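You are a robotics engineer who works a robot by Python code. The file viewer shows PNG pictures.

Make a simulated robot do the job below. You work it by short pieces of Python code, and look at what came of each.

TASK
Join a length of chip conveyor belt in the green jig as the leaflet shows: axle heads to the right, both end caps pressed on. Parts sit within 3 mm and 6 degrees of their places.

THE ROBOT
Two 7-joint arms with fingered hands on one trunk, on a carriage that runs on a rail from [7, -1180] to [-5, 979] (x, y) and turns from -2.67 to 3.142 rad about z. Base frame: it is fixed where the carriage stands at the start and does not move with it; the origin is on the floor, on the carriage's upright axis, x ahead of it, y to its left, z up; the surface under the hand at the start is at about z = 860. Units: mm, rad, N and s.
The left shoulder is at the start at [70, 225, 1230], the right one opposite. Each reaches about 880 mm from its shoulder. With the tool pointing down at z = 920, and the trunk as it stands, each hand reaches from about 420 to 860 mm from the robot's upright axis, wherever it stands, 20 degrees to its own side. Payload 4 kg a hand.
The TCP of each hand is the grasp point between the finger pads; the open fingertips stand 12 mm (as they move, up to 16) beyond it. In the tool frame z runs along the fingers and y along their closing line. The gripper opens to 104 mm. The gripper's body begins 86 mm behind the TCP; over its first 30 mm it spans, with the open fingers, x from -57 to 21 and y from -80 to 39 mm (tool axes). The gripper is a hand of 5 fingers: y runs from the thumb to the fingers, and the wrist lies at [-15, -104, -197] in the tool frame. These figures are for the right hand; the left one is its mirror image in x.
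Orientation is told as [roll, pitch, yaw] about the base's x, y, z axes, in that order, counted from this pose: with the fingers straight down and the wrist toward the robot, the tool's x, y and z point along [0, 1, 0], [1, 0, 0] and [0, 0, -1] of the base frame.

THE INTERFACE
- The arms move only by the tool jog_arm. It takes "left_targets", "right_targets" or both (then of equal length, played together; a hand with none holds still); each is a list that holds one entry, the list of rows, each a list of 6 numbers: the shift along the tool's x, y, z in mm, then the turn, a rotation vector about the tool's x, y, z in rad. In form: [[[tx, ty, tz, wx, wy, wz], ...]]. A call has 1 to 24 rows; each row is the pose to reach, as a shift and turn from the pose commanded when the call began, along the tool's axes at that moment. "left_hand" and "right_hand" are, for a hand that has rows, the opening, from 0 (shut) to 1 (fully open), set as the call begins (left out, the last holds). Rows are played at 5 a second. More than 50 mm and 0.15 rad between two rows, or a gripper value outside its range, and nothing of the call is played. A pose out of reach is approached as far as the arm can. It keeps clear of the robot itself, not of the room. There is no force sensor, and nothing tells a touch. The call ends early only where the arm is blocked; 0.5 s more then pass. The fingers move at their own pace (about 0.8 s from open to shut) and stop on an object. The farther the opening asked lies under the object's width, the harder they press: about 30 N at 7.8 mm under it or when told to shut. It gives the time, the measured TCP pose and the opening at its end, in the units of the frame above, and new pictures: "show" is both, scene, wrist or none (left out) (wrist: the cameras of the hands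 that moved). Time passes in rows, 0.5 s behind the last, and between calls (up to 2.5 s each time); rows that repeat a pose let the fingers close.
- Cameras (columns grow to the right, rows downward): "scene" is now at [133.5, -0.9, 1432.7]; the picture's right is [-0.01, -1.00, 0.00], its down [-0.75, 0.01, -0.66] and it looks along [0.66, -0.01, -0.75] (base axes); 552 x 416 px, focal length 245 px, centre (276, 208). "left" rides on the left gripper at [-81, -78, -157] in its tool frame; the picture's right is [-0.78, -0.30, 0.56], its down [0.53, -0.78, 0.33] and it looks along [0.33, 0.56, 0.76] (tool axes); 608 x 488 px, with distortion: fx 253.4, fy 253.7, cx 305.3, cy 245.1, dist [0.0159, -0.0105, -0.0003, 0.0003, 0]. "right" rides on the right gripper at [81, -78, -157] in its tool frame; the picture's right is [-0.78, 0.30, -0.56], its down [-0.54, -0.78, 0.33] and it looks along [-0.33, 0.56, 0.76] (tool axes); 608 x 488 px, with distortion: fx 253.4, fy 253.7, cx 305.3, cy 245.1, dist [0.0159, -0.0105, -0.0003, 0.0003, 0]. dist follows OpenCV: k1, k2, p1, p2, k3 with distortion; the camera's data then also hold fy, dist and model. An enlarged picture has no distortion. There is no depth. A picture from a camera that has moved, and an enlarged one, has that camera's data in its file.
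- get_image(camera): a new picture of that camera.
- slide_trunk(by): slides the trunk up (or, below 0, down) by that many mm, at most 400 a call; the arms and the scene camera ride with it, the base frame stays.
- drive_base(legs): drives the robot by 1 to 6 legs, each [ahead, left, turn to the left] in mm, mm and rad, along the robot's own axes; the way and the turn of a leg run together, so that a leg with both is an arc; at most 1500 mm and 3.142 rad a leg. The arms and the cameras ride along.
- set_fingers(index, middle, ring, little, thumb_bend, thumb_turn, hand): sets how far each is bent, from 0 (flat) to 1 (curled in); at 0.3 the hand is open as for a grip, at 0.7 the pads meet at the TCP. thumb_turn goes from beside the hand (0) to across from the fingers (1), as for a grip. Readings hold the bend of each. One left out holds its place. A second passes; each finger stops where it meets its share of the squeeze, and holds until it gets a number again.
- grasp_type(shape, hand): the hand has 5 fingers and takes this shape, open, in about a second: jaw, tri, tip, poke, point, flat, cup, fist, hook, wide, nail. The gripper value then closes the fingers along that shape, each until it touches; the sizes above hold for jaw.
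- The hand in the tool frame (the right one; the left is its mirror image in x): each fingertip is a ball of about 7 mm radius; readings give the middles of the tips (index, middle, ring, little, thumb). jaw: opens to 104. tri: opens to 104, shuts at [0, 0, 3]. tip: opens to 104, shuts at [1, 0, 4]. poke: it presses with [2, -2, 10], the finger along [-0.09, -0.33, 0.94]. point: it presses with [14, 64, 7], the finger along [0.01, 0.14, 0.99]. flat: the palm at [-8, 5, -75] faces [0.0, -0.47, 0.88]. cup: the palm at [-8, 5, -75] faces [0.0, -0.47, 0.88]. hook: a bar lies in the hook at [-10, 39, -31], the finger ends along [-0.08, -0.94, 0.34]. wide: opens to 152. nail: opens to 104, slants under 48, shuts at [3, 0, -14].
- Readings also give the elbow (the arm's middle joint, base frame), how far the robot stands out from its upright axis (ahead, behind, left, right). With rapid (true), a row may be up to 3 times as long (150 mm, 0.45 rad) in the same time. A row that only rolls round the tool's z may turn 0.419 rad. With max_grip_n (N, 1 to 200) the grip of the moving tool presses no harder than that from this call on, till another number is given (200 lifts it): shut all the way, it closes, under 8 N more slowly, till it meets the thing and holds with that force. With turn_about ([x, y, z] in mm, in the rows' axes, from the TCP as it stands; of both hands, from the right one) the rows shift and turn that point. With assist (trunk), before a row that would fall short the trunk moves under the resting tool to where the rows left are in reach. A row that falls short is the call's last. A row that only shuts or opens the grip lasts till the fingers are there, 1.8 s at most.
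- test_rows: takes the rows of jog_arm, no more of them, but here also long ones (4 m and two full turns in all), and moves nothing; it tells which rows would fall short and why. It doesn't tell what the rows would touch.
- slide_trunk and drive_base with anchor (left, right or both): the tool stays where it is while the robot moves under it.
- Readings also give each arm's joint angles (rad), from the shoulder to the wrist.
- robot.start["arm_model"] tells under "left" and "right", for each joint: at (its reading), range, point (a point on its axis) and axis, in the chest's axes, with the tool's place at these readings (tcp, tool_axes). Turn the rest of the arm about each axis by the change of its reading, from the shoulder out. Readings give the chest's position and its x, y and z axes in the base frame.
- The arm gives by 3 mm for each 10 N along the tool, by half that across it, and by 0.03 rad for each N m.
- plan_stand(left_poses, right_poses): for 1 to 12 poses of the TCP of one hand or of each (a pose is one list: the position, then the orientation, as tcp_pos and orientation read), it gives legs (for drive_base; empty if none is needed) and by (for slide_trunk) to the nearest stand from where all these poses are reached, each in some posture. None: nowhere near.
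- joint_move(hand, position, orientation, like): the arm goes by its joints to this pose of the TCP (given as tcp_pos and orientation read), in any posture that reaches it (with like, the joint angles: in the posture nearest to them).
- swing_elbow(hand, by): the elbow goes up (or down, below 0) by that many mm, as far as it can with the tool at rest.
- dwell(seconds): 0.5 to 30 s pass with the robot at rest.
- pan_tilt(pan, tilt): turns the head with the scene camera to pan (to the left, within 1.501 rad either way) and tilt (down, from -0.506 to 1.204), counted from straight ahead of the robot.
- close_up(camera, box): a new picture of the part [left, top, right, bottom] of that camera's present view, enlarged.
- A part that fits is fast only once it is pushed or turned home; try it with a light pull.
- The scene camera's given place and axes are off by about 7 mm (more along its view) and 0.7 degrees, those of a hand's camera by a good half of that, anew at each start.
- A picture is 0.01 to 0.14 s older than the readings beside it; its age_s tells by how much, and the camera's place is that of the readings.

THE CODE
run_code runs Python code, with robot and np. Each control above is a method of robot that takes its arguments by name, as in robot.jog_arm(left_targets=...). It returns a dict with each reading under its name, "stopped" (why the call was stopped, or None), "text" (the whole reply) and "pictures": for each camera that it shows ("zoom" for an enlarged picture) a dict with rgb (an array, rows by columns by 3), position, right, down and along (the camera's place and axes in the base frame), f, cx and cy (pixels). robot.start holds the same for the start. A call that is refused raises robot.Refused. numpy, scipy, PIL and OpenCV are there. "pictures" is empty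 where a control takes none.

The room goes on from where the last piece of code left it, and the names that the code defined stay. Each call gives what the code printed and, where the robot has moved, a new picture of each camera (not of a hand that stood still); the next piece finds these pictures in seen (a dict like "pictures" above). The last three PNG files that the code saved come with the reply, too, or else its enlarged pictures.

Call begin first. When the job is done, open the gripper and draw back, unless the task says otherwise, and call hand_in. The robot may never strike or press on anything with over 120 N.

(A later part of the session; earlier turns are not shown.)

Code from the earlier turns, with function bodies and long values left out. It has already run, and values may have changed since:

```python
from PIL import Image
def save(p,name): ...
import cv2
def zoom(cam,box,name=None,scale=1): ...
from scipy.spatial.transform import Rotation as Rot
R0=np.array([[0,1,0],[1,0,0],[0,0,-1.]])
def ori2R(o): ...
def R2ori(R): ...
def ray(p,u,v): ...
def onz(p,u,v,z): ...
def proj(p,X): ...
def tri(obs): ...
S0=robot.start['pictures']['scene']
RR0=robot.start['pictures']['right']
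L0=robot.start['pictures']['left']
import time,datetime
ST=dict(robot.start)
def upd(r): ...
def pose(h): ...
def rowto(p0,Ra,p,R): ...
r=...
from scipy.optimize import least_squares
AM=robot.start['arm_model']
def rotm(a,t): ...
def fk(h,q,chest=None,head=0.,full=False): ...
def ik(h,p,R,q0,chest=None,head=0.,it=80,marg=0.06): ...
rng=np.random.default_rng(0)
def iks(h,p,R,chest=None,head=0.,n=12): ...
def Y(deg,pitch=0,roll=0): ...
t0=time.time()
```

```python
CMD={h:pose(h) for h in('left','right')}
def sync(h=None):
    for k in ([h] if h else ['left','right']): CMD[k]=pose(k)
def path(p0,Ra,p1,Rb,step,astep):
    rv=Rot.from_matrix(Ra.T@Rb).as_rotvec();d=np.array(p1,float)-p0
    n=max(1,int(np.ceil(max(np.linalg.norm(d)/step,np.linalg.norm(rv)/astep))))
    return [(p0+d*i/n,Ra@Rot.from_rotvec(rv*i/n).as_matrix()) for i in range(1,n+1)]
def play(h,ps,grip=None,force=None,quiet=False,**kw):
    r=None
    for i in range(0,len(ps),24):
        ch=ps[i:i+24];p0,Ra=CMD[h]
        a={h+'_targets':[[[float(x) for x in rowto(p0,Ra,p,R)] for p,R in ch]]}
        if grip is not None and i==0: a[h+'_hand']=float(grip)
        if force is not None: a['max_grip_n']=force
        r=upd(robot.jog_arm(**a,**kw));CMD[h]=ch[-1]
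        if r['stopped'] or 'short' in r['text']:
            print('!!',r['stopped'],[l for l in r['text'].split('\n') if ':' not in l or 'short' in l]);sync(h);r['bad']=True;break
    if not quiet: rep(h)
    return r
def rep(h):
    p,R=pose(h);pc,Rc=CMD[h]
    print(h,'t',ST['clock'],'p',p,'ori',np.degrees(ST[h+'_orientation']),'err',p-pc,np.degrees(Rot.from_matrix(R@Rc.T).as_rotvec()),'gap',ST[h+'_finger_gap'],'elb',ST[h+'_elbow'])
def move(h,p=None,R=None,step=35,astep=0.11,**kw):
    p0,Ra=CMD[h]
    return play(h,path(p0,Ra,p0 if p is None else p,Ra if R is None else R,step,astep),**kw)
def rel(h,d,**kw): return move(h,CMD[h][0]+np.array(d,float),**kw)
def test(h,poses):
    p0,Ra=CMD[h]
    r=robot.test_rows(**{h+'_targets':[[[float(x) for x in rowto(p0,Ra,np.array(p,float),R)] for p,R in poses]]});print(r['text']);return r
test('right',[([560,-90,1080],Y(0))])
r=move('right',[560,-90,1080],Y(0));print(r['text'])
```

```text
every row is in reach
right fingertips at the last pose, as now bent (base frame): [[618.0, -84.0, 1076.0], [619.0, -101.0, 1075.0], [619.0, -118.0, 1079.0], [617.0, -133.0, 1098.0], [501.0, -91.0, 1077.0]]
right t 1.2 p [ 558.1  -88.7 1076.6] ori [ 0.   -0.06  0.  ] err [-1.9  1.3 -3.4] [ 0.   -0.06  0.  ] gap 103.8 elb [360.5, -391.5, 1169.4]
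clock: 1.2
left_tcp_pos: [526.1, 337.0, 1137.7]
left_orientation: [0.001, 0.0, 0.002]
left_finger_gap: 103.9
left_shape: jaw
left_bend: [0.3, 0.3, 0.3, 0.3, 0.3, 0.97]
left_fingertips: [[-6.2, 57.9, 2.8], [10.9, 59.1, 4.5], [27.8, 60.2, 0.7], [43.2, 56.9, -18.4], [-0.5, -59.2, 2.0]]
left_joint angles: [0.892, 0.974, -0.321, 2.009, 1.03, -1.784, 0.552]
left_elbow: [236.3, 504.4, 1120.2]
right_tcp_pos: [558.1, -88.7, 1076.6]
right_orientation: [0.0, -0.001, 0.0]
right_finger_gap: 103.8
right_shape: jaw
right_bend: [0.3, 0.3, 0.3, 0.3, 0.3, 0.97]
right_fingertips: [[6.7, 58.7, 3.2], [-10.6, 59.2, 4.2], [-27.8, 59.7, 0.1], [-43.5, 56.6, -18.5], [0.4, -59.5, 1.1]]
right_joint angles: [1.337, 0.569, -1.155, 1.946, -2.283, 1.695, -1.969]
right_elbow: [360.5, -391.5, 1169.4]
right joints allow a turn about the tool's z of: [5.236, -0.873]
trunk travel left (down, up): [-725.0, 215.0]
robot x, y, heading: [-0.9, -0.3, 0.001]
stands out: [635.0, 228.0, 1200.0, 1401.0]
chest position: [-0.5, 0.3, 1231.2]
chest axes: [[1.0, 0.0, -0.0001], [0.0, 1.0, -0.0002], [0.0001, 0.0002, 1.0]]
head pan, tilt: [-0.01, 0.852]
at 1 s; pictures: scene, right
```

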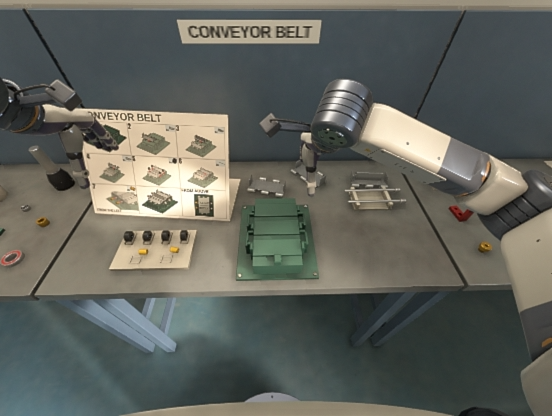

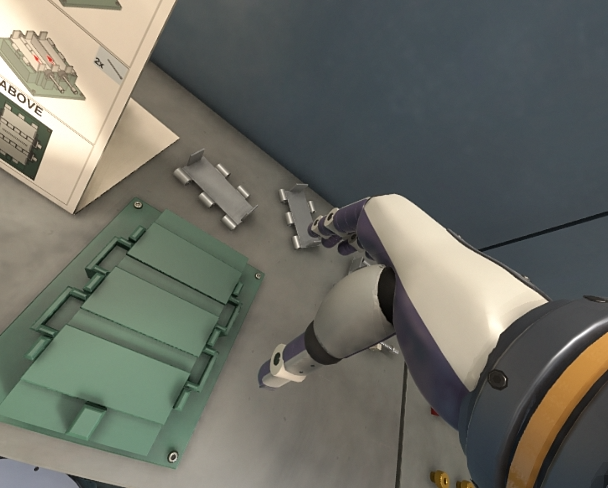

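```python
def settle(t=0.5,h=None):
    upd(robot.dwell(seconds=t))
    if h: rep(h)
settle(0.5,'right');settle(1,'right')
p=robot.get_image(camera='right')['pictures']['right']
np.set_printoptions(precision=4)
print({k:v for k,v in p.items() if k!='rgb'})
pp,R=pose('right')
print(R.T@(p['position']-pp),R.T@p['right'],R.T@p['down'],R.T@p['along'])
np.set_printoptions(precision=2)
```

```text
right t 1.8 p [ 558.1  -88.9 1076.9] ori [0.   0.06 0.  ] err [-1.9  1.1 -3.1] [0.   0.06 0.  ] gap 103.8 elb [360.5, -393.4, 1171.3]
right t 2.8 p [ 558.1  -89.  1077.1] ori [0.   0.06 0.  ] err [-1.9  1.  -2.9] [0.   0.06 0.  ] gap 103.8 elb [360.5, -393.4, 1171.3]
{'position': array([ 479.9,   -8.2, 1235.8]), 'right': array([ 0.2972, -0.7758,  0.5565]), 'down': array([-0.7766, -0.5355, -0.3317]), 'along': array([ 0.5554, -0.3337, -0.7616]), 'f': 253.4, 'cx': 305.3, 'cy': 245.1, 'fy': 253.7, 'dist': array([ 0.0159, -0.0105, -0.0003,  0.0003,  0.    ]), 'model': 'radial', 'age_s': 0.031}
[  80.8     -78.3587 -158.6217] [-0.7758  0.2966 -0.5568] [-0.5355 -0.7763  0.3325] [-0.3337  0.5562  0.761 ]
at 3 s; pictures: scene
```

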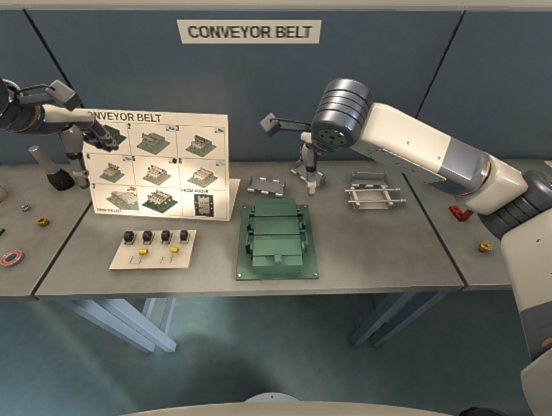

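```python
def img(cam): return robot.get_image(camera=cam)['pictures'][cam]
SZ=dict(scene=(552,416),left=(608,488),right=(608,488))
def zoomat(cam,X,mag=6,base=None,name=None,scale=1):
    b=base or img(cam);u,v=proj(b,X)[0];W,H=SZ[cam];w=W/mag/2;hh=H/mag/2
    u=np.clip(u,w,W-w);v=np.clip(v,hh,H-hh)
    p=zoom(cam,[float(u-w),float(v-hh),float(u+w),float(v+hh)],name,scale);p['cam']=cam
    return p
def mosaic(ims,name,cols=2):
    ims=[np.asarray(i['rgb'] if isinstance(i,dict) else i).astype('uint8') for i in ims]
    H=max(i.shape[0] for i in ims);W=max(i.shape[1] for i in ims);rows=(len(ims)+cols-1)//cols
    o=np.zeros((H*rows,W*cols,3),'uint8')
    for k,i in enumerate(ims): o[k//cols*H:k//cols*H+i.shape[0],k%cols*W:k%cols*W+i.shape[1]]=i
    Image.fromarray(o).save(name)
b=img('right')
SC=np.array([onz(b,173,456,862),onz(b,258,275,862),onz(b,138,204,862),[413,86,862]]);print(SC)
zs=[zoomat('right',X,6,b) for X in SC[:3]]+[zoomat('scene',SC[3],6)]
mosaic(zs,'a.png')
print({k:v for k,v in zs[0].items() if k!='rgb'})
```

```text
[[ 411.7  -113.55  862.  ]
 [ 648.7  -112.36  862.  ]
 [ 648.78   83.15  862.  ]
 [ 413.     86.    862.  ]]
{'position': array([ 479.9,   -8.2, 1235.8]), 'right': array([ 0.3 , -0.78,  0.56]), 'down': array([-0.78, -0.54, -0.33]), 'along': array([ 0.56, -0.33, -0.76]), 'f': 1500.6, 'cx': 1086.3, 'cy': -951.1, 'age_s': 0.031, 'cam': 'right'}
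at 3 s; pictures: a.png
```

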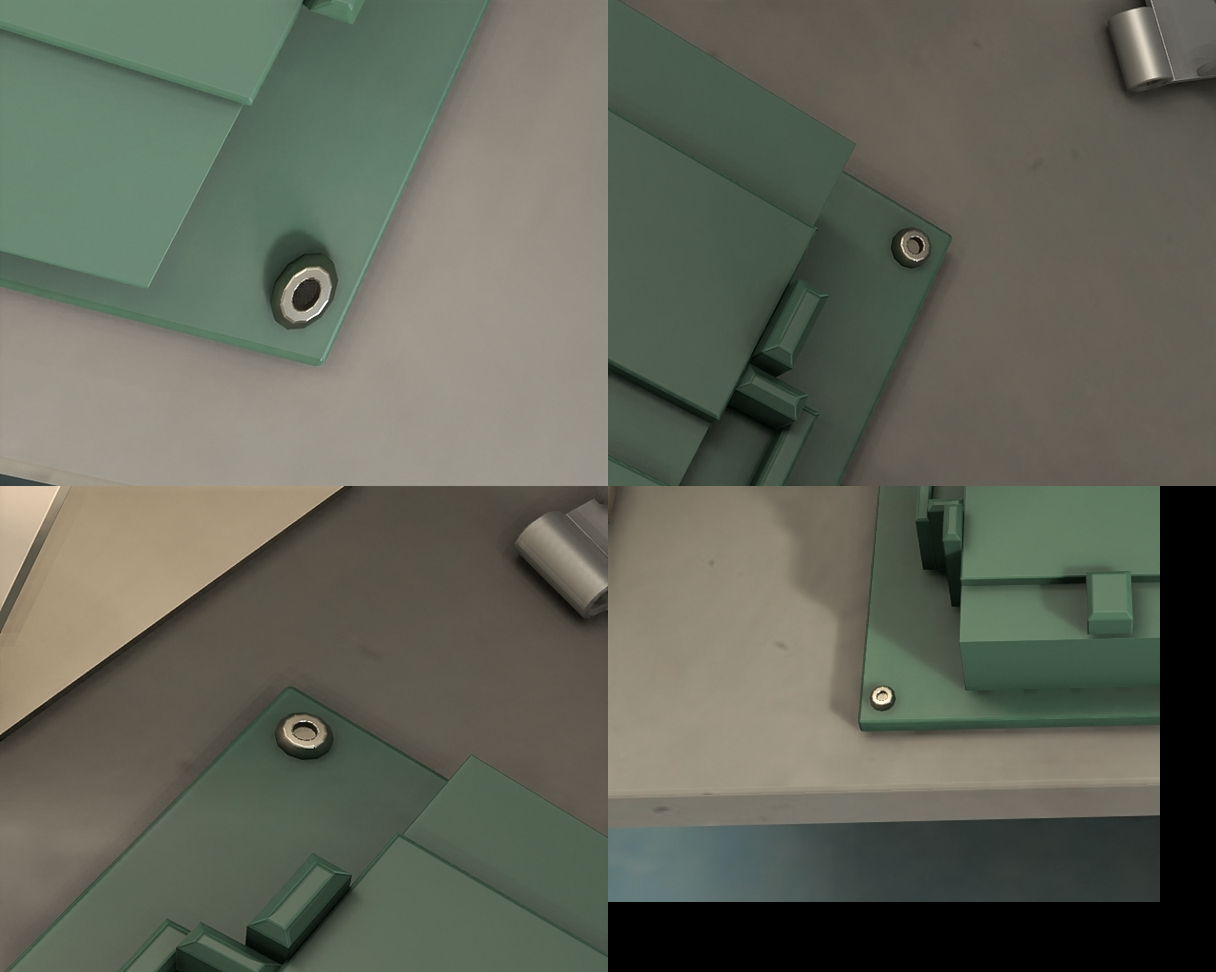

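```python
def ortho(p,c,size,z,res=0.1):
    # picture with +x up, +y to the left; size=(x extent,y extent)
    if np.isscalar(size): size=(size,size)
    nx=int(size[0]/res);ny=int(size[1]/res)
    xs=c[0]+(nx/2-np.arange(nx))*res;ys=c[1]+(ny/2-np.arange(ny))*res
    X,Yy=np.meshgrid(xs,ys,indexing='ij');P=np.stack([X.ravel(),Yy.ravel(),np.full(X.size,z)],1)
    uv=proj(p,P).astype('float32')
    im=cv2.remap(np.asarray(p['rgb']).astype('uint8'),uv[:,0].reshape(nx,ny),uv[:,1].reshape(nx,ny),cv2.INTER_CUBIC)
    return im,(lambda col,row:np.array([c[0]+(nx/2-row)*res,c[1]+(ny/2-col)*res,z]))
yy,xx=np.mgrid[-70:71,-70:71]*0.1;rr=np.hypot(xx,yy)
TM=np.where((rr>2.3)&(rr<4.0),1.,0.)-np.where((rr>4.4)&(rr<5.8),0.6,0.);TM=cv2.GaussianBlur(TM.astype('float32'),(0,0),1.5)
def screw(p,X):
    im,f=ortho(p,X,44,X[2])
    g=im[...,0].astype('float32')
    m=cv2.matchTemplate(g,TM,cv2.TM_CCOEFF_NORMED);_,s,_,(c,r)=cv2.minMaxLoc(m)
    Xs=f(c+70,r+70);o=im.copy();cv2.circle(o,(c+70,r+70),41,(255,0,0),1)
    return proj(p,Xs)[0],s,o[r:r+141,c:c+141]
VIEWS=[];CROPS=[]
def calview(cam):
    b=img(cam);W,H=SZ[cam];v=dict(cam=cam,st=dict(ST),b=b,obs=[])
    for i,X in enumerate(SC):
        u=proj(b,X)[0]
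        if not(15<u[0]<W-15 and 15<u[1]<H-15) or (X-b['position'])@b['along']<0: continue
        p=zoomat(cam,X,6,b);uv,s,o=screw(p,X)
        if s>0.55: v['obs'].append((i,p,uv,s));CROPS.append(o)
        else: print('  miss',i,round(s,2))
    print(cam,[(o[0],round(o[3],2)) for o in v['obs']]);VIEWS.append(v)
calview('right');calview('scene')
for P,R in [([520,-90,1030],Y(0)),([500,-100,1040],Y(40)),([500,-130,1060],Y(0,-20,15)),([570,-130,1060],Y(-35)),([520,-100,1050],Y(75))]:
    move('right',P,R,quiet=True);settle(0.5,'right');calview('right')
mosaic(CROPS,'a.png',8)
```

```text
right [(0, 0.7), (1, 0.71), (2, 0.76)]
scene [(0, 0.78), (1, 0.66), (2, 0.63), (3, 0.82)]
right t 4.2 p [ 519.5  -89.5 1029.4] ori [0.   0.06 0.  ] err [-0.5  0.5 -0.6] [0.   0.06 0.  ] gap 103.7 elb [344.0, -406.4, 1143.4]
right [(0, 0.7), (1, 0.58), (2, 0.65)]
right t 6.5 p [ 500.7 -101.3 1038.4] ori [ 0.   -0.29 39.88] err [ 0.7 -1.3 -1.6] [ 0.18 -0.22 -0.12] gap 103.7 elb [299.9, -461.9, 1155.2]
  miss 1 0.54
  miss 2 0.53
right [(0, 0.81), (3, 0.77)]
right t 9.2 p [ 500.6 -129.9 1060.7] ori [ 14.9  -19.94   0.17] err [0.6 0.1 0.7] [-0.1   0.06  0.14] gap 103.7 elb [248.0, -493.3, 1123.1]
  miss 1 0.51
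  miss 2 0.36
right []
right t 11.7 p [ 569.5 -129.4 1058. ] ori [  0.11  -0.11 -34.84] err [-0.5  0.6 -2. ] [ 0.03 -0.16  0.16] gap 103.7 elb [371.8, -379.7, 1195.9]
right [(0, 0.7), (1, 0.78)]
!! None ['right hand out of reach, approached as far as the arm can: row 16 (row 16: joint 7 at its end (1 is at the shoulder); short by 5.0 mm and 0.14 rad)']
right t 15.9 p [ 529.8 -107.2 1051.2] ori [-0.17  0.   54.55] err [-0.3  0.3  0.3] [-0.07 -0.09 -0.  ] gap 103.7 elb [308.2, -469.7, 1253.4]
right [(0, 0.82), (1, 0.66), (2, 0.56), (3, 0.73)]
at 16 s; pictures: scene, right, a.png
```

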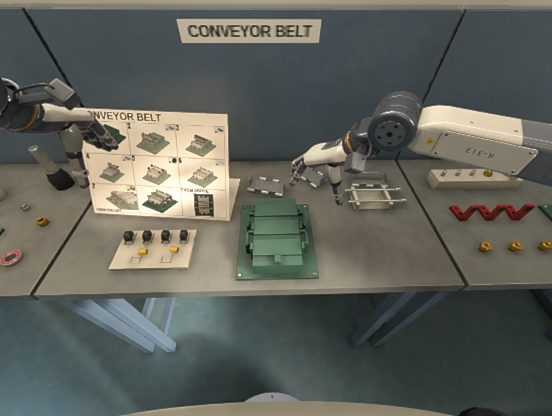

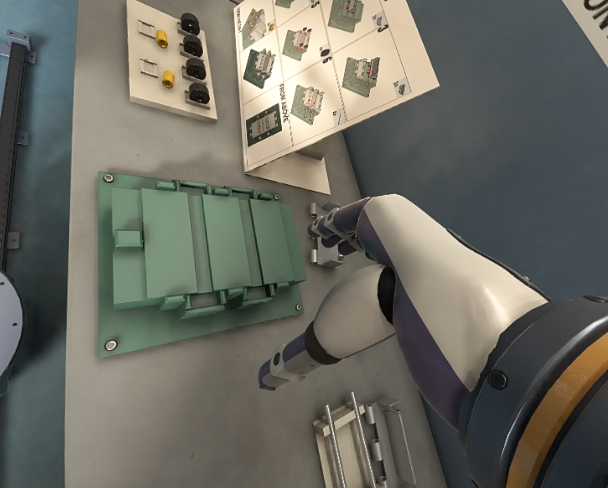

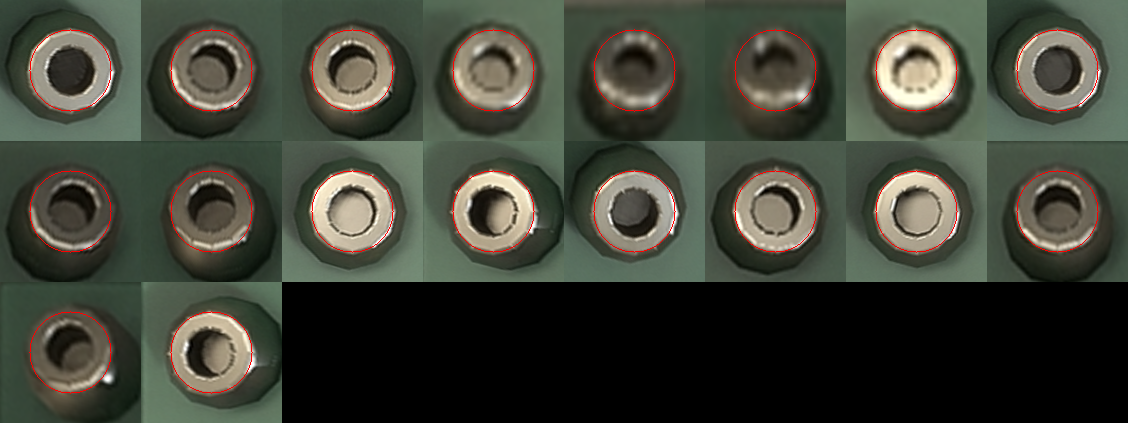

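```python
CROPS=[]
for P,R in [([480,-60,1010],Y(45,10,0)),([560,-30,1020],Y(45,15,-15)),([520,-150,1030],Y(30,0,15)),([480,-100,1050],Y(20,15,-10)),([560,-40,1050],Y(0,20,-15)),([480,-60,1020],Y(-20,5,-10))]:
    move('right',P,R,quiet=True);settle(0.5,'right');calview('right')
move('right',[520,-330,1080],Y(0),quiet=True);settle(0.5,'right')
mosaic(CROPS,'a.png',8)
```

```text
right t 17.4 p [ 478.9  -59.8 1007.2] ori [ 0.    9.8  44.92] err [-1.1  0.2 -2.8] [ 0.14 -0.14 -0.08] gap 103.7 elb [347.2, -424.0, 1256.3]
  miss 1 0.15
  miss 2 0.48
right [(0, 0.76), (3, 0.78)]
right t 18.9 p [ 558.5  -28.8 1019.2] ori [-14.78  14.95  44.86] err [-1.5  1.2 -0.8] [ 0.18  0.12 -0.19] gap 103.7 elb [387.3, -338.4, 1285.2]
  miss 1 0.52
right [(0, 0.63), (2, 0.64), (3, 0.81)]
right t 21.8 p [ 519.5 -150.2 1027.4] ori [15.07  0.06 29.91] err [-0.5 -0.2 -2.6] [ 0.03  0.08 -0.09] gap 103.7 elb [259.2, -508.7, 1232.8]
right [(0, 0.84), (1, 0.67), (2, 0.6), (3, 0.67)]
right t 24.4 p [ 479.8  -99.6 1049.6] ori [-10.31  14.9   19.82] err [-0.2  0.4 -0.4] [-0.25 -0.2  -0.09] gap 103.7 elb [347.5, -403.9, 1303.3]
  miss 1 0.53
right [(0, 0.76), (2, 0.59), (3, 0.8)]
right t 26.2 p [ 560.4  -38.5 1049.5] ori [-14.84  19.94   0.29] err [ 0.4  1.5 -0.5] [ 0.15 -0.06  0.23] gap 103.7 elb [394.8, -290.4, 1298.5]
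right [(0, 0.64), (1, 0.69), (2, 0.76)]
right t 28.7 p [ 478.4  -59.2 1019.8] ori [ -9.8    4.98 -19.77] err [-1.6  0.8 -0.2] [ 0.18 -0.08  0.22] gap 103.7 elb [389.2, -320.0, 1302.1]
  miss 1 0.5
right [(0, 0.61), (2, 0.64), (3, 0.82)]
right t 31.3 p [ 518.4 -328.  1078.9] ori [ 0.11 -0.23 -0.11] err [-1.6  2.  -1.1] [ 0.11 -0.23 -0.11] gap 103.7 elb [167.3, -550.1, 1265.7]
at 31 s; pictures: scene, right, a.png
```

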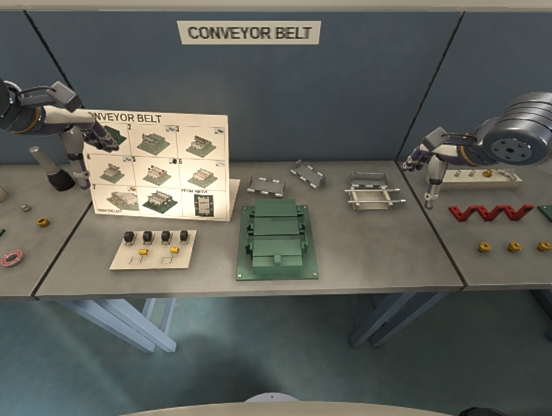

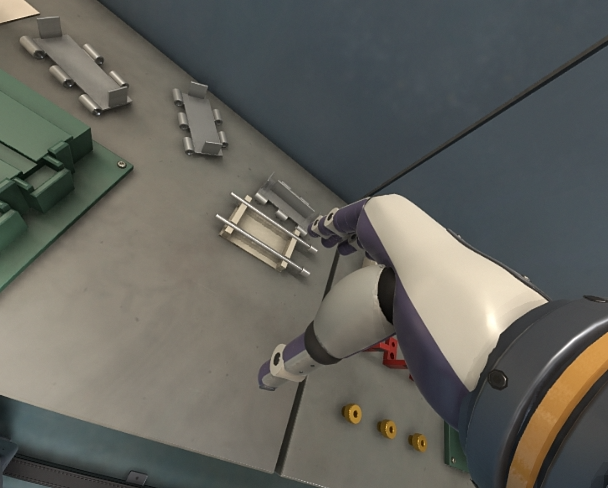

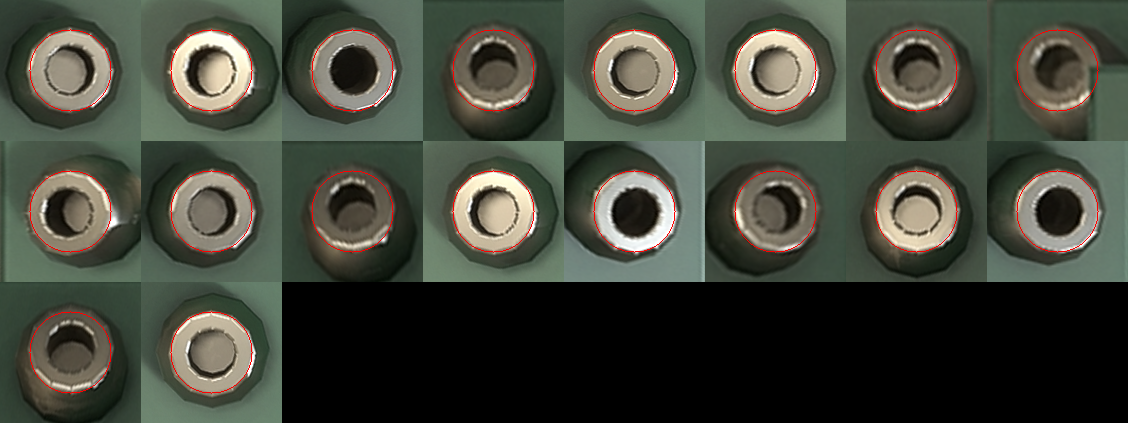

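```python
def camR(p): 
    M=np.array([p['right'],p['down'],p['along']]).T;U,_,V=np.linalg.svd(M);return U@V
for v in VIEWS:
    if v['cam']=='scene': continue
    h=v['cam'];pp=np.array(v['st'][h+'_tcp_pos']);R=ori2R(v['st'][h+'_orientation'])
    pf,Rf=fk(h,v['st'][h+'_joint angles'],np.array(v['st']['chest position']),0)
    print(R.T@(v['b']['position']-pp),np.degrees(Rot.from_matrix(R.T@camR(v['b'])).as_rotvec()),pf-pp,v['st']['chest position'])
def adj(p,x,pos=None,Rc=None):
    q=dict(p);Rc=camR(p) if Rc is None else Rc;pos=np.array(p['position']) if pos is None else pos
    q['position']=pos+Rc@x[:3];Rn=Rc@Rot.from_rotvec(x[3:6]).as_matrix()
    q['right'],q['down'],q['along']=Rn.T;return q
def BA(cams,mode='cam',extra=None):
    def unpack(x): return x[:12].reshape(4,3),{c:x[12+6*i:18+6*i]*np.array([1,1,1,.001,.001,.001]) for i,c in enumerate(cams)}
    def res(x,show=False):
        P,C=unpack(x);out=[]
        for v in VIEWS:
            if v['cam'] not in cams: continue
            e=[]
            for i,p,uv,s in v['obs']:
                if mode=='tcp' and v['cam']!='scene':
                    h=v['cam'];pp=np.array(v['st'][h+'_tcp_pos']);R=ori2R(v['st'][h+'_orientation'])
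                    q=adj(p,C[h],pp+R@MT[h][0],R@MT[h][1])
                else: q=adj(p,C[v['cam']])
                d=(P[i]-q['position'])@q['along']
                e+=list((proj(q,P[i])[0]-uv)*d/p['f'])
            out+=e
            if show: print(v['cam'],np.array(e))
        return np.r_[out,x[12:]*0.03]
    r=least_squares(res,np.r_[SC.ravel(),np.zeros(6*len(cams))]);res(r.x,True)
    P,C=unpack(r.x);print('rms',np.sqrt(np.mean(r.fun**2)));print(P);print({c:np.r_[C[c][:3],np.degrees(C[c][3:])] for c in C})
    return P,C
MT={}
def mount(h):
    a=[];b=[]
    for v in VIEWS:
        if v['cam']!=h: continue
        pp=np.array(v['st'][h+'_tcp_pos']);R=ori2R(v['st'][h+'_orientation']);a.append(R.T@(v['b']['position']-pp));b.append(R.T@camR(v['b']))
    MT[h]=(np.mean(a,0),Rot.from_matrix(b).mean().as_matrix());print(MT[h])
mount('right')
P,C=BA(['right'])
P,C=BA(['right'],'tcp')
```

```text
[  80.8   -78.36 -158.62] [-38.59  38.51 143.57] [ 0.23 -0.58  1.3 ] [-0.6, 0.1, 1231.2]
[  80.3   -79.36 -156.32] [-38.42  38.46 143.54] [-0.12  0.18 -0.58] [0.5, -0.0, 1229.3]
[  82.61  -79.53 -156.5 ] [-38.63  38.58 143.66] [-0.86  0.45  0.33] [-0.3, -0.3, 1229.8]
[  79.97  -78.14 -156.33] [-38.7   38.65 143.74] [-0.05 -0.35 -0.13] [-0.1, -0.2, 1229.8]
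[  79.53  -76.86 -159.2 ] [-38.82  38.43 143.68] [-0.13 -2.12 -0.11] [-0.3, -1.0, 1232.2]
[  81.23  -77.33 -155.84] [-38.53  38.49 143.8 ] [ 0.47  0.72 -0.57] [-0.2, 0.6, 1229.7]
[  81.89  -77.3  -158.97] [-38.8   38.55 143.43] [-0.05  0.21  1.36] [0.3, -0.2, 1229.9]
[  81.16  -77.79 -156.54] [-38.62  38.42 143.59] [ 0.72 -0.77 -0.81] [0.6, 0.2, 1230.9]
[  81.74  -80.53 -158.21] [-38.6   38.56 143.57] [-0.67 -1.79  0.29] [0.5, -0.1, 1230.9]
[  80.12  -78.36 -157.68] [-38.46  38.52 143.72] [-0.87  0.38 -0.13] [-0.4, -0.0, 1229.2]
[  80.87  -79.21 -158.42] [-38.65  38.4  143.68] [-0.77  0.72 -1.74] [-0.5, 0.1, 1228.4]
[  83.2   -76.66 -157.83] [-38.95  38.6  143.54] [ 0.96  0.68 -0.74] [-0.3, 0.2, 1228.4]
(array([  81.12,  -78.29, -157.54]), array([[-0.78, -0.53, -0.33],
       [ 0.3 , -0.78,  0.56],
       [-0.56,  0.33,  0.76]]))
right [ 0.7  -0.23  0.3   0.35  0.37 -0.09]
right [ 1.1  -1.19  1.49 -0.9   1.21 -1.89]
right [ 1.27 -1.23  1.12 -1.35]
right []
right [-0.85  0.58 -1.16  0.5 ]
right [-0.35  0.26  0.06  0.27 -0.46 -0.27 -0.28  0.06]
right [-1.19  0.52 -1.03  0.7 ]
right [-0.52  1.2   0.26 -0.14 -0.16 -0.08]
right [ 1.01  0.14  0.4   0.23 -0.18  0.74  0.76  0.53]
right [-0.84 -0.28 -0.85 -0.14 -0.17 -0.7 ]
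right [-0.76 -0.42 -1.23  0.23 -0.52  0.1 ]
right [-0.06  1.05  0.2   0.8   0.36  0.66]
rms 0.7161135585141767
[[ 413.3  -113.48  875.13]
 [ 642.4  -112.55  875.3 ]
 [ 641.39   77.5   876.04]
 [ 412.62   75.78  875.38]]
{'right': array([ 0.13,  3.68, -1.68,  0.39,  0.29, -0.12])}
right [ 0.44 -0.7   0.28 -0.8   0.24 -0.22]
right [-0.38  0.29 -0.09 -0.15 -0.41  0.18]
right [-0.57 -0.63 -0.72 -1.04]
right []
right [0.21 0.47 0.24 0.19]
right [ 0.57 -0.73 -0.3  -0.74  0.2  -0.04  0.96 -0.16]
right [ 0.35 -0.07 -0.26 -0.28]
right [ 0.55  0.37  0.18  0.07 -0.32  0.72]
right [-0.23  2.1   0.4   0.7  -0.16  1.02 -0.73  1.46]
right [ 0.16 -0.11  0.8  -0.61  0.29 -0.34]
right [-0.87  0.61 -0.26  0.42 -1.03  0.79]
right [ 0.04 -1.    0.2  -0.65  0.23 -1.12]
rms 0.5934191508224914
[[ 414.36 -113.52  874.45]
 [ 643.34 -109.9   874.73]
 [ 640.34   78.82  874.73]
 [ 411.9    75.98  874.27]]
{'right': array([ 2.2 ,  0.13,  0.72,  0.12, -0.35, -0.72])}
at 31 s; pictures: none, as the robot has not moved
```

```python
SC=P.copy()
b5=VIEWS[6]['b'];print(VIEWS[6]['cam'],b5['position'])
print('top right',tri([(S0,228.5,115),(RR0,91,27),(L0,441,0)]),tri([(S0,228.5,115),(RR0,91,27),(b5,440,88)]))
print('top left',tri([(S0,80,110),(L0,173,210)]))
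print('bot right',tri([(S0,229,221),(RR0,10,247),(L0,519,218),(b5,247,174)]))
print('foot',tri([(S0,241,179),(RR0,124,168),(b5,330,194)]))
R_=img('right');S_=img('scene')
zoomat('right',[700,-310,880],3,R_,'a.png',2)
zoomat('right',[781,-123,870],6,R_,'b.png',2)
```

```text
right [ 418.4 -122.8 1206.8]
top right (array([ 739.03,  112.33, 1114.45]), [4.78, 10.27, 8.24]) (array([ 750.03,  115.78, 1115.34]), [9.06, 2.06, 7.33])
top left (array([1615.81, 1208.55,  683.63]), [1.73, 1.73])
bot right (array([593.39, 126.62, 859.81]), [9.84, 3.72, 6.9, 6.21])
foot (array([798.94, 117.32, 840.33]), [4.74, 2.03, 5.17])
at 31 s; pictures: a.png, b.png
```

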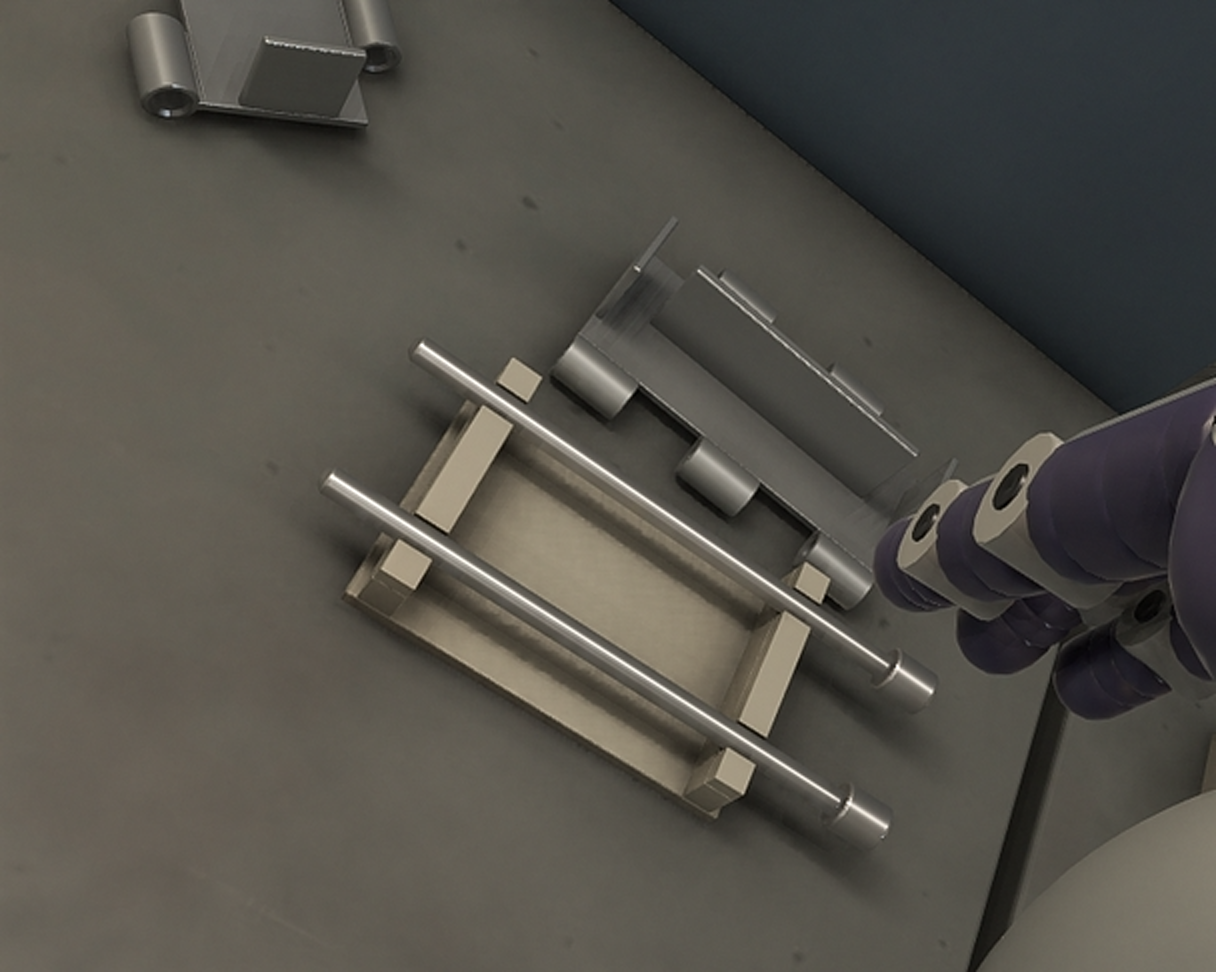

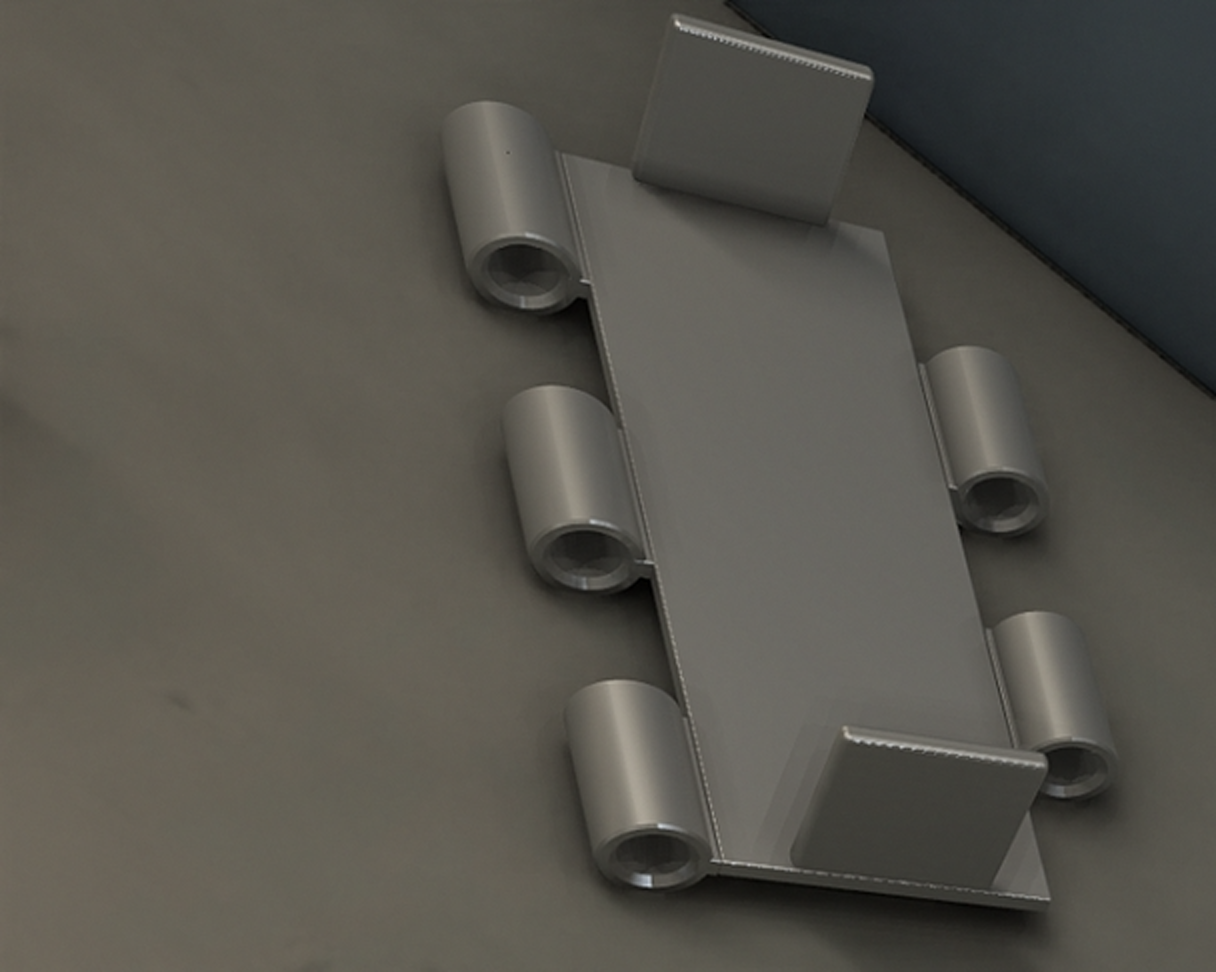

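```python
CROPS=[]
def calview(cam):
    b=img(cam);W,H=SZ[cam];v=dict(cam=cam,st=dict(ST),b=b,obs=[],cmd=dict(CMD))
    for i,X in enumerate(SC):
        u=proj(b,X)[0]
        if not(15<u[0]<W-15 and 15<u[1]<H-15) or (X-b['position'])@b['along']<0: continue
        p=zoomat(cam,X,6,b);uv,s,o=screw(p,X)
        if s>0.5: v['obs'].append((i,p,uv,s));CROPS.append(o)
        else: print('  miss',i,round(s,2))
    print(cam,[(o[0],round(o[3],2)) for o in v['obs']]);VIEWS.append(v)
calview('scene')
move('left',[480,250,1130],Y(0),quiet=True)
for P,R in [([500,70,1080],Y(0)),([490,50,1030],Y(-40)),([480,30,1020],Y(-60,10,0)),([560,-10,1030],Y(-45,15,15)),([490,110,1040],Y(-30,0,-15)),([480,60,1050],Y(-20,15,10)),([560,0,1060],Y(0,20,15)),([480,20,1030],Y(20,5,10)),([480,100,1060],Y(-70,0,-10))]:
    move('left',P,R,quiet=True);settle(0.5,'left');calview('left')
mosaic(CROPS,'a.png',8)
```

```text
scene [(0, 0.79), (1, 0.64), (2, 0.63), (3, 0.81)]
left t 34.6 p [ 500.1   70.8 1080.5] ori [0.06 0.   0.11] err [0.1 0.8 0.5] [0.06 0.   0.11] gap 103.9 elb [364.3, 389.5, 1179.9]
left [(1, 0.66), (2, 0.73), (3, 0.83)]
left t 37.0 p [ 488.5   50.1 1031. ] ori [ -0.17  -0.29 -40.11] err [-1.5  0.1  1. ] [-0.32 -0.11 -0.11] gap 103.9 elb [335.2, 429.1, 1154.4]
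  miss 1 0.49
left [(0, 0.75), (2, 0.53), (3, 0.82)]
left t 38.6 p [ 480.6   30.3 1018. ] ori [ -0.06   9.91 -59.87] err [ 0.6  0.3 -2. ] [-0.1   0.    0.14] gap 103.9 elb [357.6, 395.4, 1164.4]
  miss 1 0.49
  miss 2 0.1
left [(0, 0.75), (3, 0.81)]
left t 40.5 p [ 559.1  -11.7 1029.1] ori [ 14.9   14.9  -45.15] err [-0.9 -1.7 -0.9] [-0.14 -0.   -0.12] gap 103.9 elb [399.3, 300.1, 1197.9]
left [(0, 0.8), (1, 0.67), (2, 0.67), (3, 0.78)]
left t 42.9 p [ 488.8  109.9 1038.9] ori [-14.9   -0.11 -29.97] err [-1.2 -0.1 -1.1] [ 0.03 -0.15  0.03] gap 103.9 elb [270.2, 490.5, 1151.4]
left [(0, 0.67), (1, 0.53), (2, 0.64), (3, 0.8)]
left t 45.0 p [ 479.2   61.  1050.4] ori [ 10.03  15.01 -20.  ] err [-0.8  1.   0.4] [ 0.03  0.   -0.  ] gap 103.9 elb [377.3, 368.5, 1201.5]
  miss 2 0.4
left [(0, 0.79), (1, 0.59), (3, 0.82)]
left t 47.0 p [ 560.7    1.2 1059.2] ori [14.84 20.05  0.11] err [ 0.7  1.2 -0.8] [-0.15  0.05  0.17] gap 103.9 elb [408.7, 258.9, 1249.7]
left [(0, 0.79), (1, 0.81), (2, 0.79), (3, 0.7)]
left t 49.1 p [ 480.3   19.6 1029.2] ori [ 9.91  4.81 19.82] err [ 0.3 -0.4 -0.8] [-0.02 -0.21 -0.17] gap 103.9 elb [400.1, 288.8, 1286.2]
left [(0, 0.81), (1, 0.69), (2, 0.68), (3, 0.74)]
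left t 53.0 p [ 479.5  100.6 1059.6] ori [-10.2    0.06 -70.07] err [-0.5  0.6 -0.4] [-0.01  0.21 -0.07] gap 103.9 elb [301.5, 473.8, 1238.5]
  miss 1 0.32
  miss 2 0.2
left [(0, 0.67), (3, 0.8)]
at 53 s; pictures: scene, left, a.png
```

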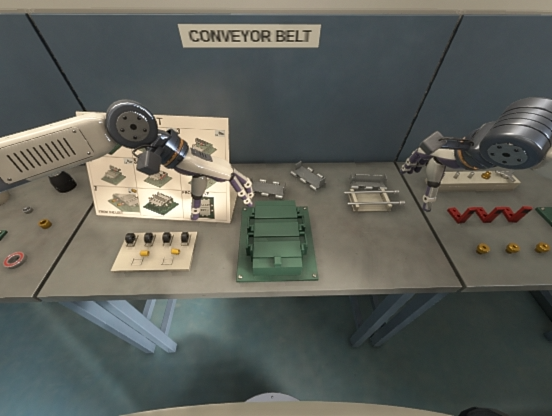

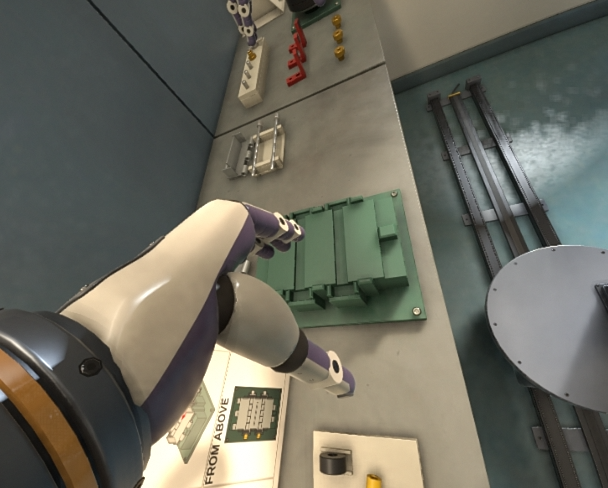

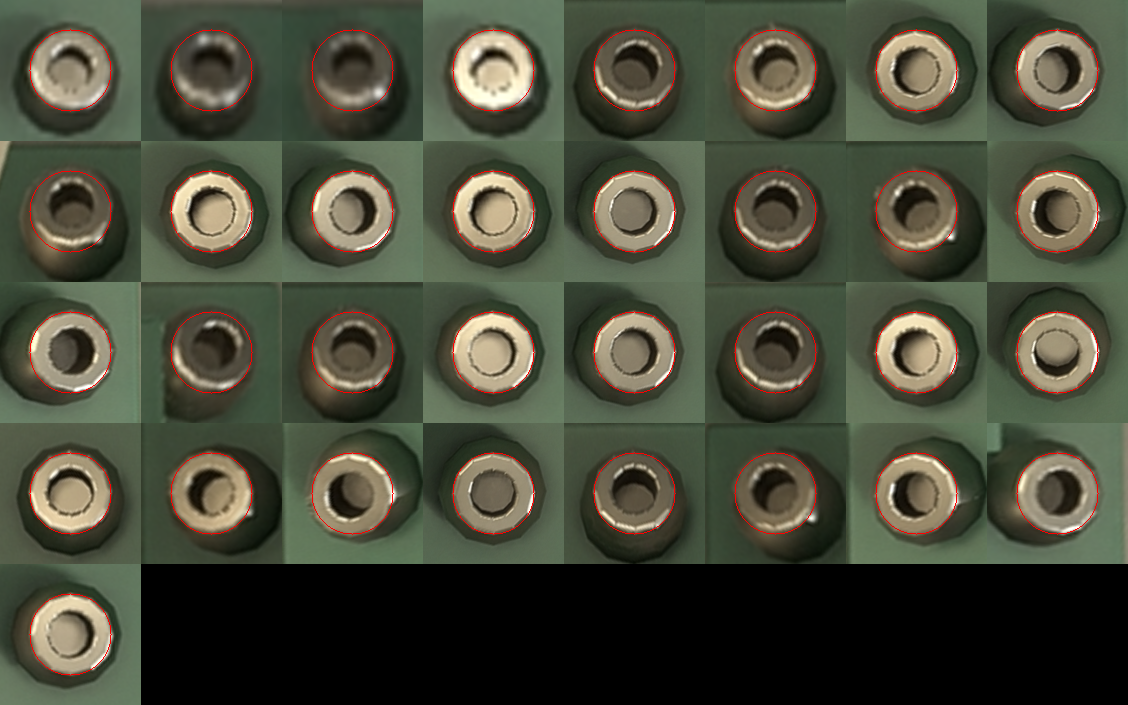

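```python
mount('left')
def toolpose(v,mode):
    h=v['cam'];st=v['st']
    pt=np.array(st[h+'_tcp_pos']);Rt=ori2R(st[h+'_orientation'])
    Rc=camR(v['b'])@MT[h][1].T;pc=v['b']['position']-Rt@MT[h][0]
    if mode=='tcp': return pt,Rt
    if mode=='cam': return v['b']['position']-Rc@MT[h][0],Rc
    if mode=='fk': return fk(h,st[h+'_joint angles'],np.array(st['chest position']),st['robot x, y, heading'][2])
    if mode=='cmd': return v['cmd'][h]
    if mode=='mix':
        return (pt+pc)/2,Rot.from_matrix([Rt,Rc]).mean().as_matrix()
def BA(cams,mode,show=False):
    TP=[toolpose(v,mode) if v['cam'] in cams and v['cam']!='scene' else None for v in VIEWS]
    def unpack(x):
        c=x[:3];a=x[3];L,W=x[4:6];Rz=rotm([0,0,1],a/1000)
        P=c+np.array([[-L,-W,0],[L,-W,0],[L,W,0],[-L,W,0]])/2@Rz.T
        return P,{c:x[6+6*i:12+6*i]*np.array([1,1,1,.001,.001,.001]) for i,c in enumerate(cams)}
    def res(x,show=False):
        P,C=unpack(x);out=[]
        for v,tp in zip(VIEWS,TP):
            if v['cam'] not in cams: continue
            e=[];h=v['cam']
            for i,p,uv,s in v['obs']:
                q=adj(p,C[h]) if h=='scene' else adj(p,C[h],tp[0]+tp[1]@MT[h][0],tp[1]@MT[h][1])
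                d=(P[i]-q['position'])@q['along']
                e+=list((proj(q,P[i])[0]-uv)*d/p['f'])
            out+=e
            if show: print(v['cam'],np.array(e))
        return np.r_[out,x[6:]*0.05]
    r=least_squares(res,np.r_[527,-18,875,5,229,190,np.zeros(6*len(cams))]);res(r.x,show)
    P,C=unpack(r.x);print(mode,'rms',np.sqrt(np.mean(r.fun**2)),r.x[:6],{c:np.r_[C[c][:3],np.degrees(C[c][3:])] for c in C})
    return P,C,r.x
for m in ['tcp','cam','fk','cmd','mix']: BA(['left'],m,m=='cmd')
for m in ['tcp','cam','fk','mix']: BA(['right'],m)
for m in ['tcp','cam','fk','mix']: P,C,x=BA(['right','left','scene'],m)
print([v['st']['chest position'] for v in VIEWS])
```

```text
(array([ -81.68,  -78.05, -156.7 ]), array([[-0.78,  0.53,  0.33],
       [-0.3 , -0.78,  0.56],
       [ 0.56,  0.33,  0.76]]))
tcp rms 0.562544468821737 [527.93 -16.52 871.38   9.99 229.82 189.99] {'left': array([-2.26,  0.02,  2.38,  0.31, -0.14, -0.17])}
cam rms 0.7001776686545794 [527.79 -16.27 871.37  15.19 229.66 189.71] {'left': array([-0.63,  0.13,  2.08,  0.21, -0.39, -0.45])}
fk rms 0.5814797549653833 [528.54 -15.38 872.18  12.13 227.56 188.13] {'left': array([-1.68,  0.09,  5.25,  0.28, -0.22, -0.25])}
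left [ 0.01 -0.53 -0.36 -0.06  0.45  0.27]
left [-0.43 -0.93 -0.45 -0.58 -0.1  -0.59]
left [-1.03  0.58 -0.4   0.37]
left [ 0.52 -0.49  0.18 -0.79  0.34 -0.69  0.08 -0.39]
left [-0.68  0.83  0.07  0.32  0.41  0.62  0.23  0.44]
left [ 0.59 -0.06 -0.26 -0.55  0.35  0.63]
left [-1.03  0.36 -1.18  1.12 -0.36  1.44 -0.31  0.67]
left [ 0.03 -0.29  1.01 -0.33  0.78 -0.69  0.3  -0.83]
left [ 0.59 -0.26  0.64  0.42]
cmd rms 0.564463601833055 [528.9  -16.84 873.34  16.13 228.11 188.82] {'left': array([-2.19, -2.93,  3.57, -0.04, -0.22, -0.33])}
mix rms 0.37600053242375525 [527.9  -16.46 871.57  11.75 229.89 189.98] {'left': array([-1.76,  0.36,  1.91,  0.33, -0.24, -0.29])}
tcp rms 0.608551509419206 [527.61 -17.19 874.71  14.03 228.93 189.19] {'right': array([ 2.25,  0.71,  0.5 ,  0.21, -0.33, -0.66])}
cam rms 0.7461879750513908 [527.43 -18.17 875.39   5.39 228.71 189.48] {'right': array([ 0.59,  2.91, -1.06,  0.29,  0.18, -0.2 ])}
fk rms 0.5624729672762502 [528.05 -16.57 873.51   4.86 230.72 190.87] {'right': array([ 1.35, -0.45, -1.97, -0.1 ,  0.01, -0.25])}
mix rms 0.4701027894009245 [527.58 -17.51 874.82  10.49 229.17 189.66] {'right': array([ 1.71,  1.71, -0.46,  0.27, -0.13, -0.47])}
tcp rms 0.6012515539586848 [527.94 -16.82 872.93   9.9  229.71 189.81] {'right': array([ 0.75, -0.18,  0.48,  0.02, -0.14, -0.54]), 'left': array([-3.48, -0.07,  1.55,  0.37, -0.04, -0.19]), 'scene': array([  4.5 ,  -2.52, -13.74,   0.52,   0.56,   0.02])}
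cam rms 0.7430277611070754 [527.37 -17.35 873.64   6.39 229.98 190.23] {'right': array([-1.11,  2.34, -1.77,  0.26,  0.33, -0.28]), 'left': array([-3.08,  0.05, -0.08,  0.5 , -0.08, -0.07]), 'scene': array([  3.69,  -3.47, -15.94,   0.46,   0.69,   0.17])}
fk rms 0.606727422343506 [528.19 -16.65 873.15   4.84 229.74 190.05] {'right': array([ 0.76, -0.66, -0.35, -0.16,  0.01, -0.26]), 'left': array([-3.44, -0.44,  1.43,  0.49, -0.04,  0.09]), 'scene': array([  2.49,  -3.77, -14.34,   0.45,   0.74,   0.24])}
mix rms 0.4628959847580386 [527.75 -17.04 873.23   8.5  230.01 190.18] {'right': array([ 0.22,  1.01, -0.64,  0.15,  0.03, -0.42]), 'left': array([-3.37,  0.25,  0.56,  0.46, -0.07, -0.17]), 'scene': array([  4.16,  -3.18, -15.29,   0.48,   0.61,   0.08])}
[[-0.6, 0.1, 1231.2], [-0.6, 0.1, 1231.2], [0.5, -0.0, 1229.3], [-0.3, -0.3, 1229.8], [-0.1, -0.2, 1229.8], [-0.3, -1.0, 1232.2], [-0.2, 0.6, 1229.7], [0.3, -0.2, 1229.9], [0.6, 0.2, 1230.9], [0.5, -0.1, 1230.9], [-0.4, -0.0, 1229.2], [-0.5, 0.1, 1228.4], [-0.3, 0.2, 1228.4], [-1.1, -1.3, 1232.3], [-0.3, -0.1, 1228.7], [-0.1, -0.1, 1229.0], [0.5, 0.5, 1231.4], [-0.6, 1.0, 1229.5], [0.3, -0.1, 1234.0], [-0.2, 0.4, 1234.9], [-0.3, 0.5, 1235.3], [0.6, -0.1, 1233.8], [0.5, 1.0, 1238.2]]
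at 53 s; pictures: none, as the robot has not moved
```

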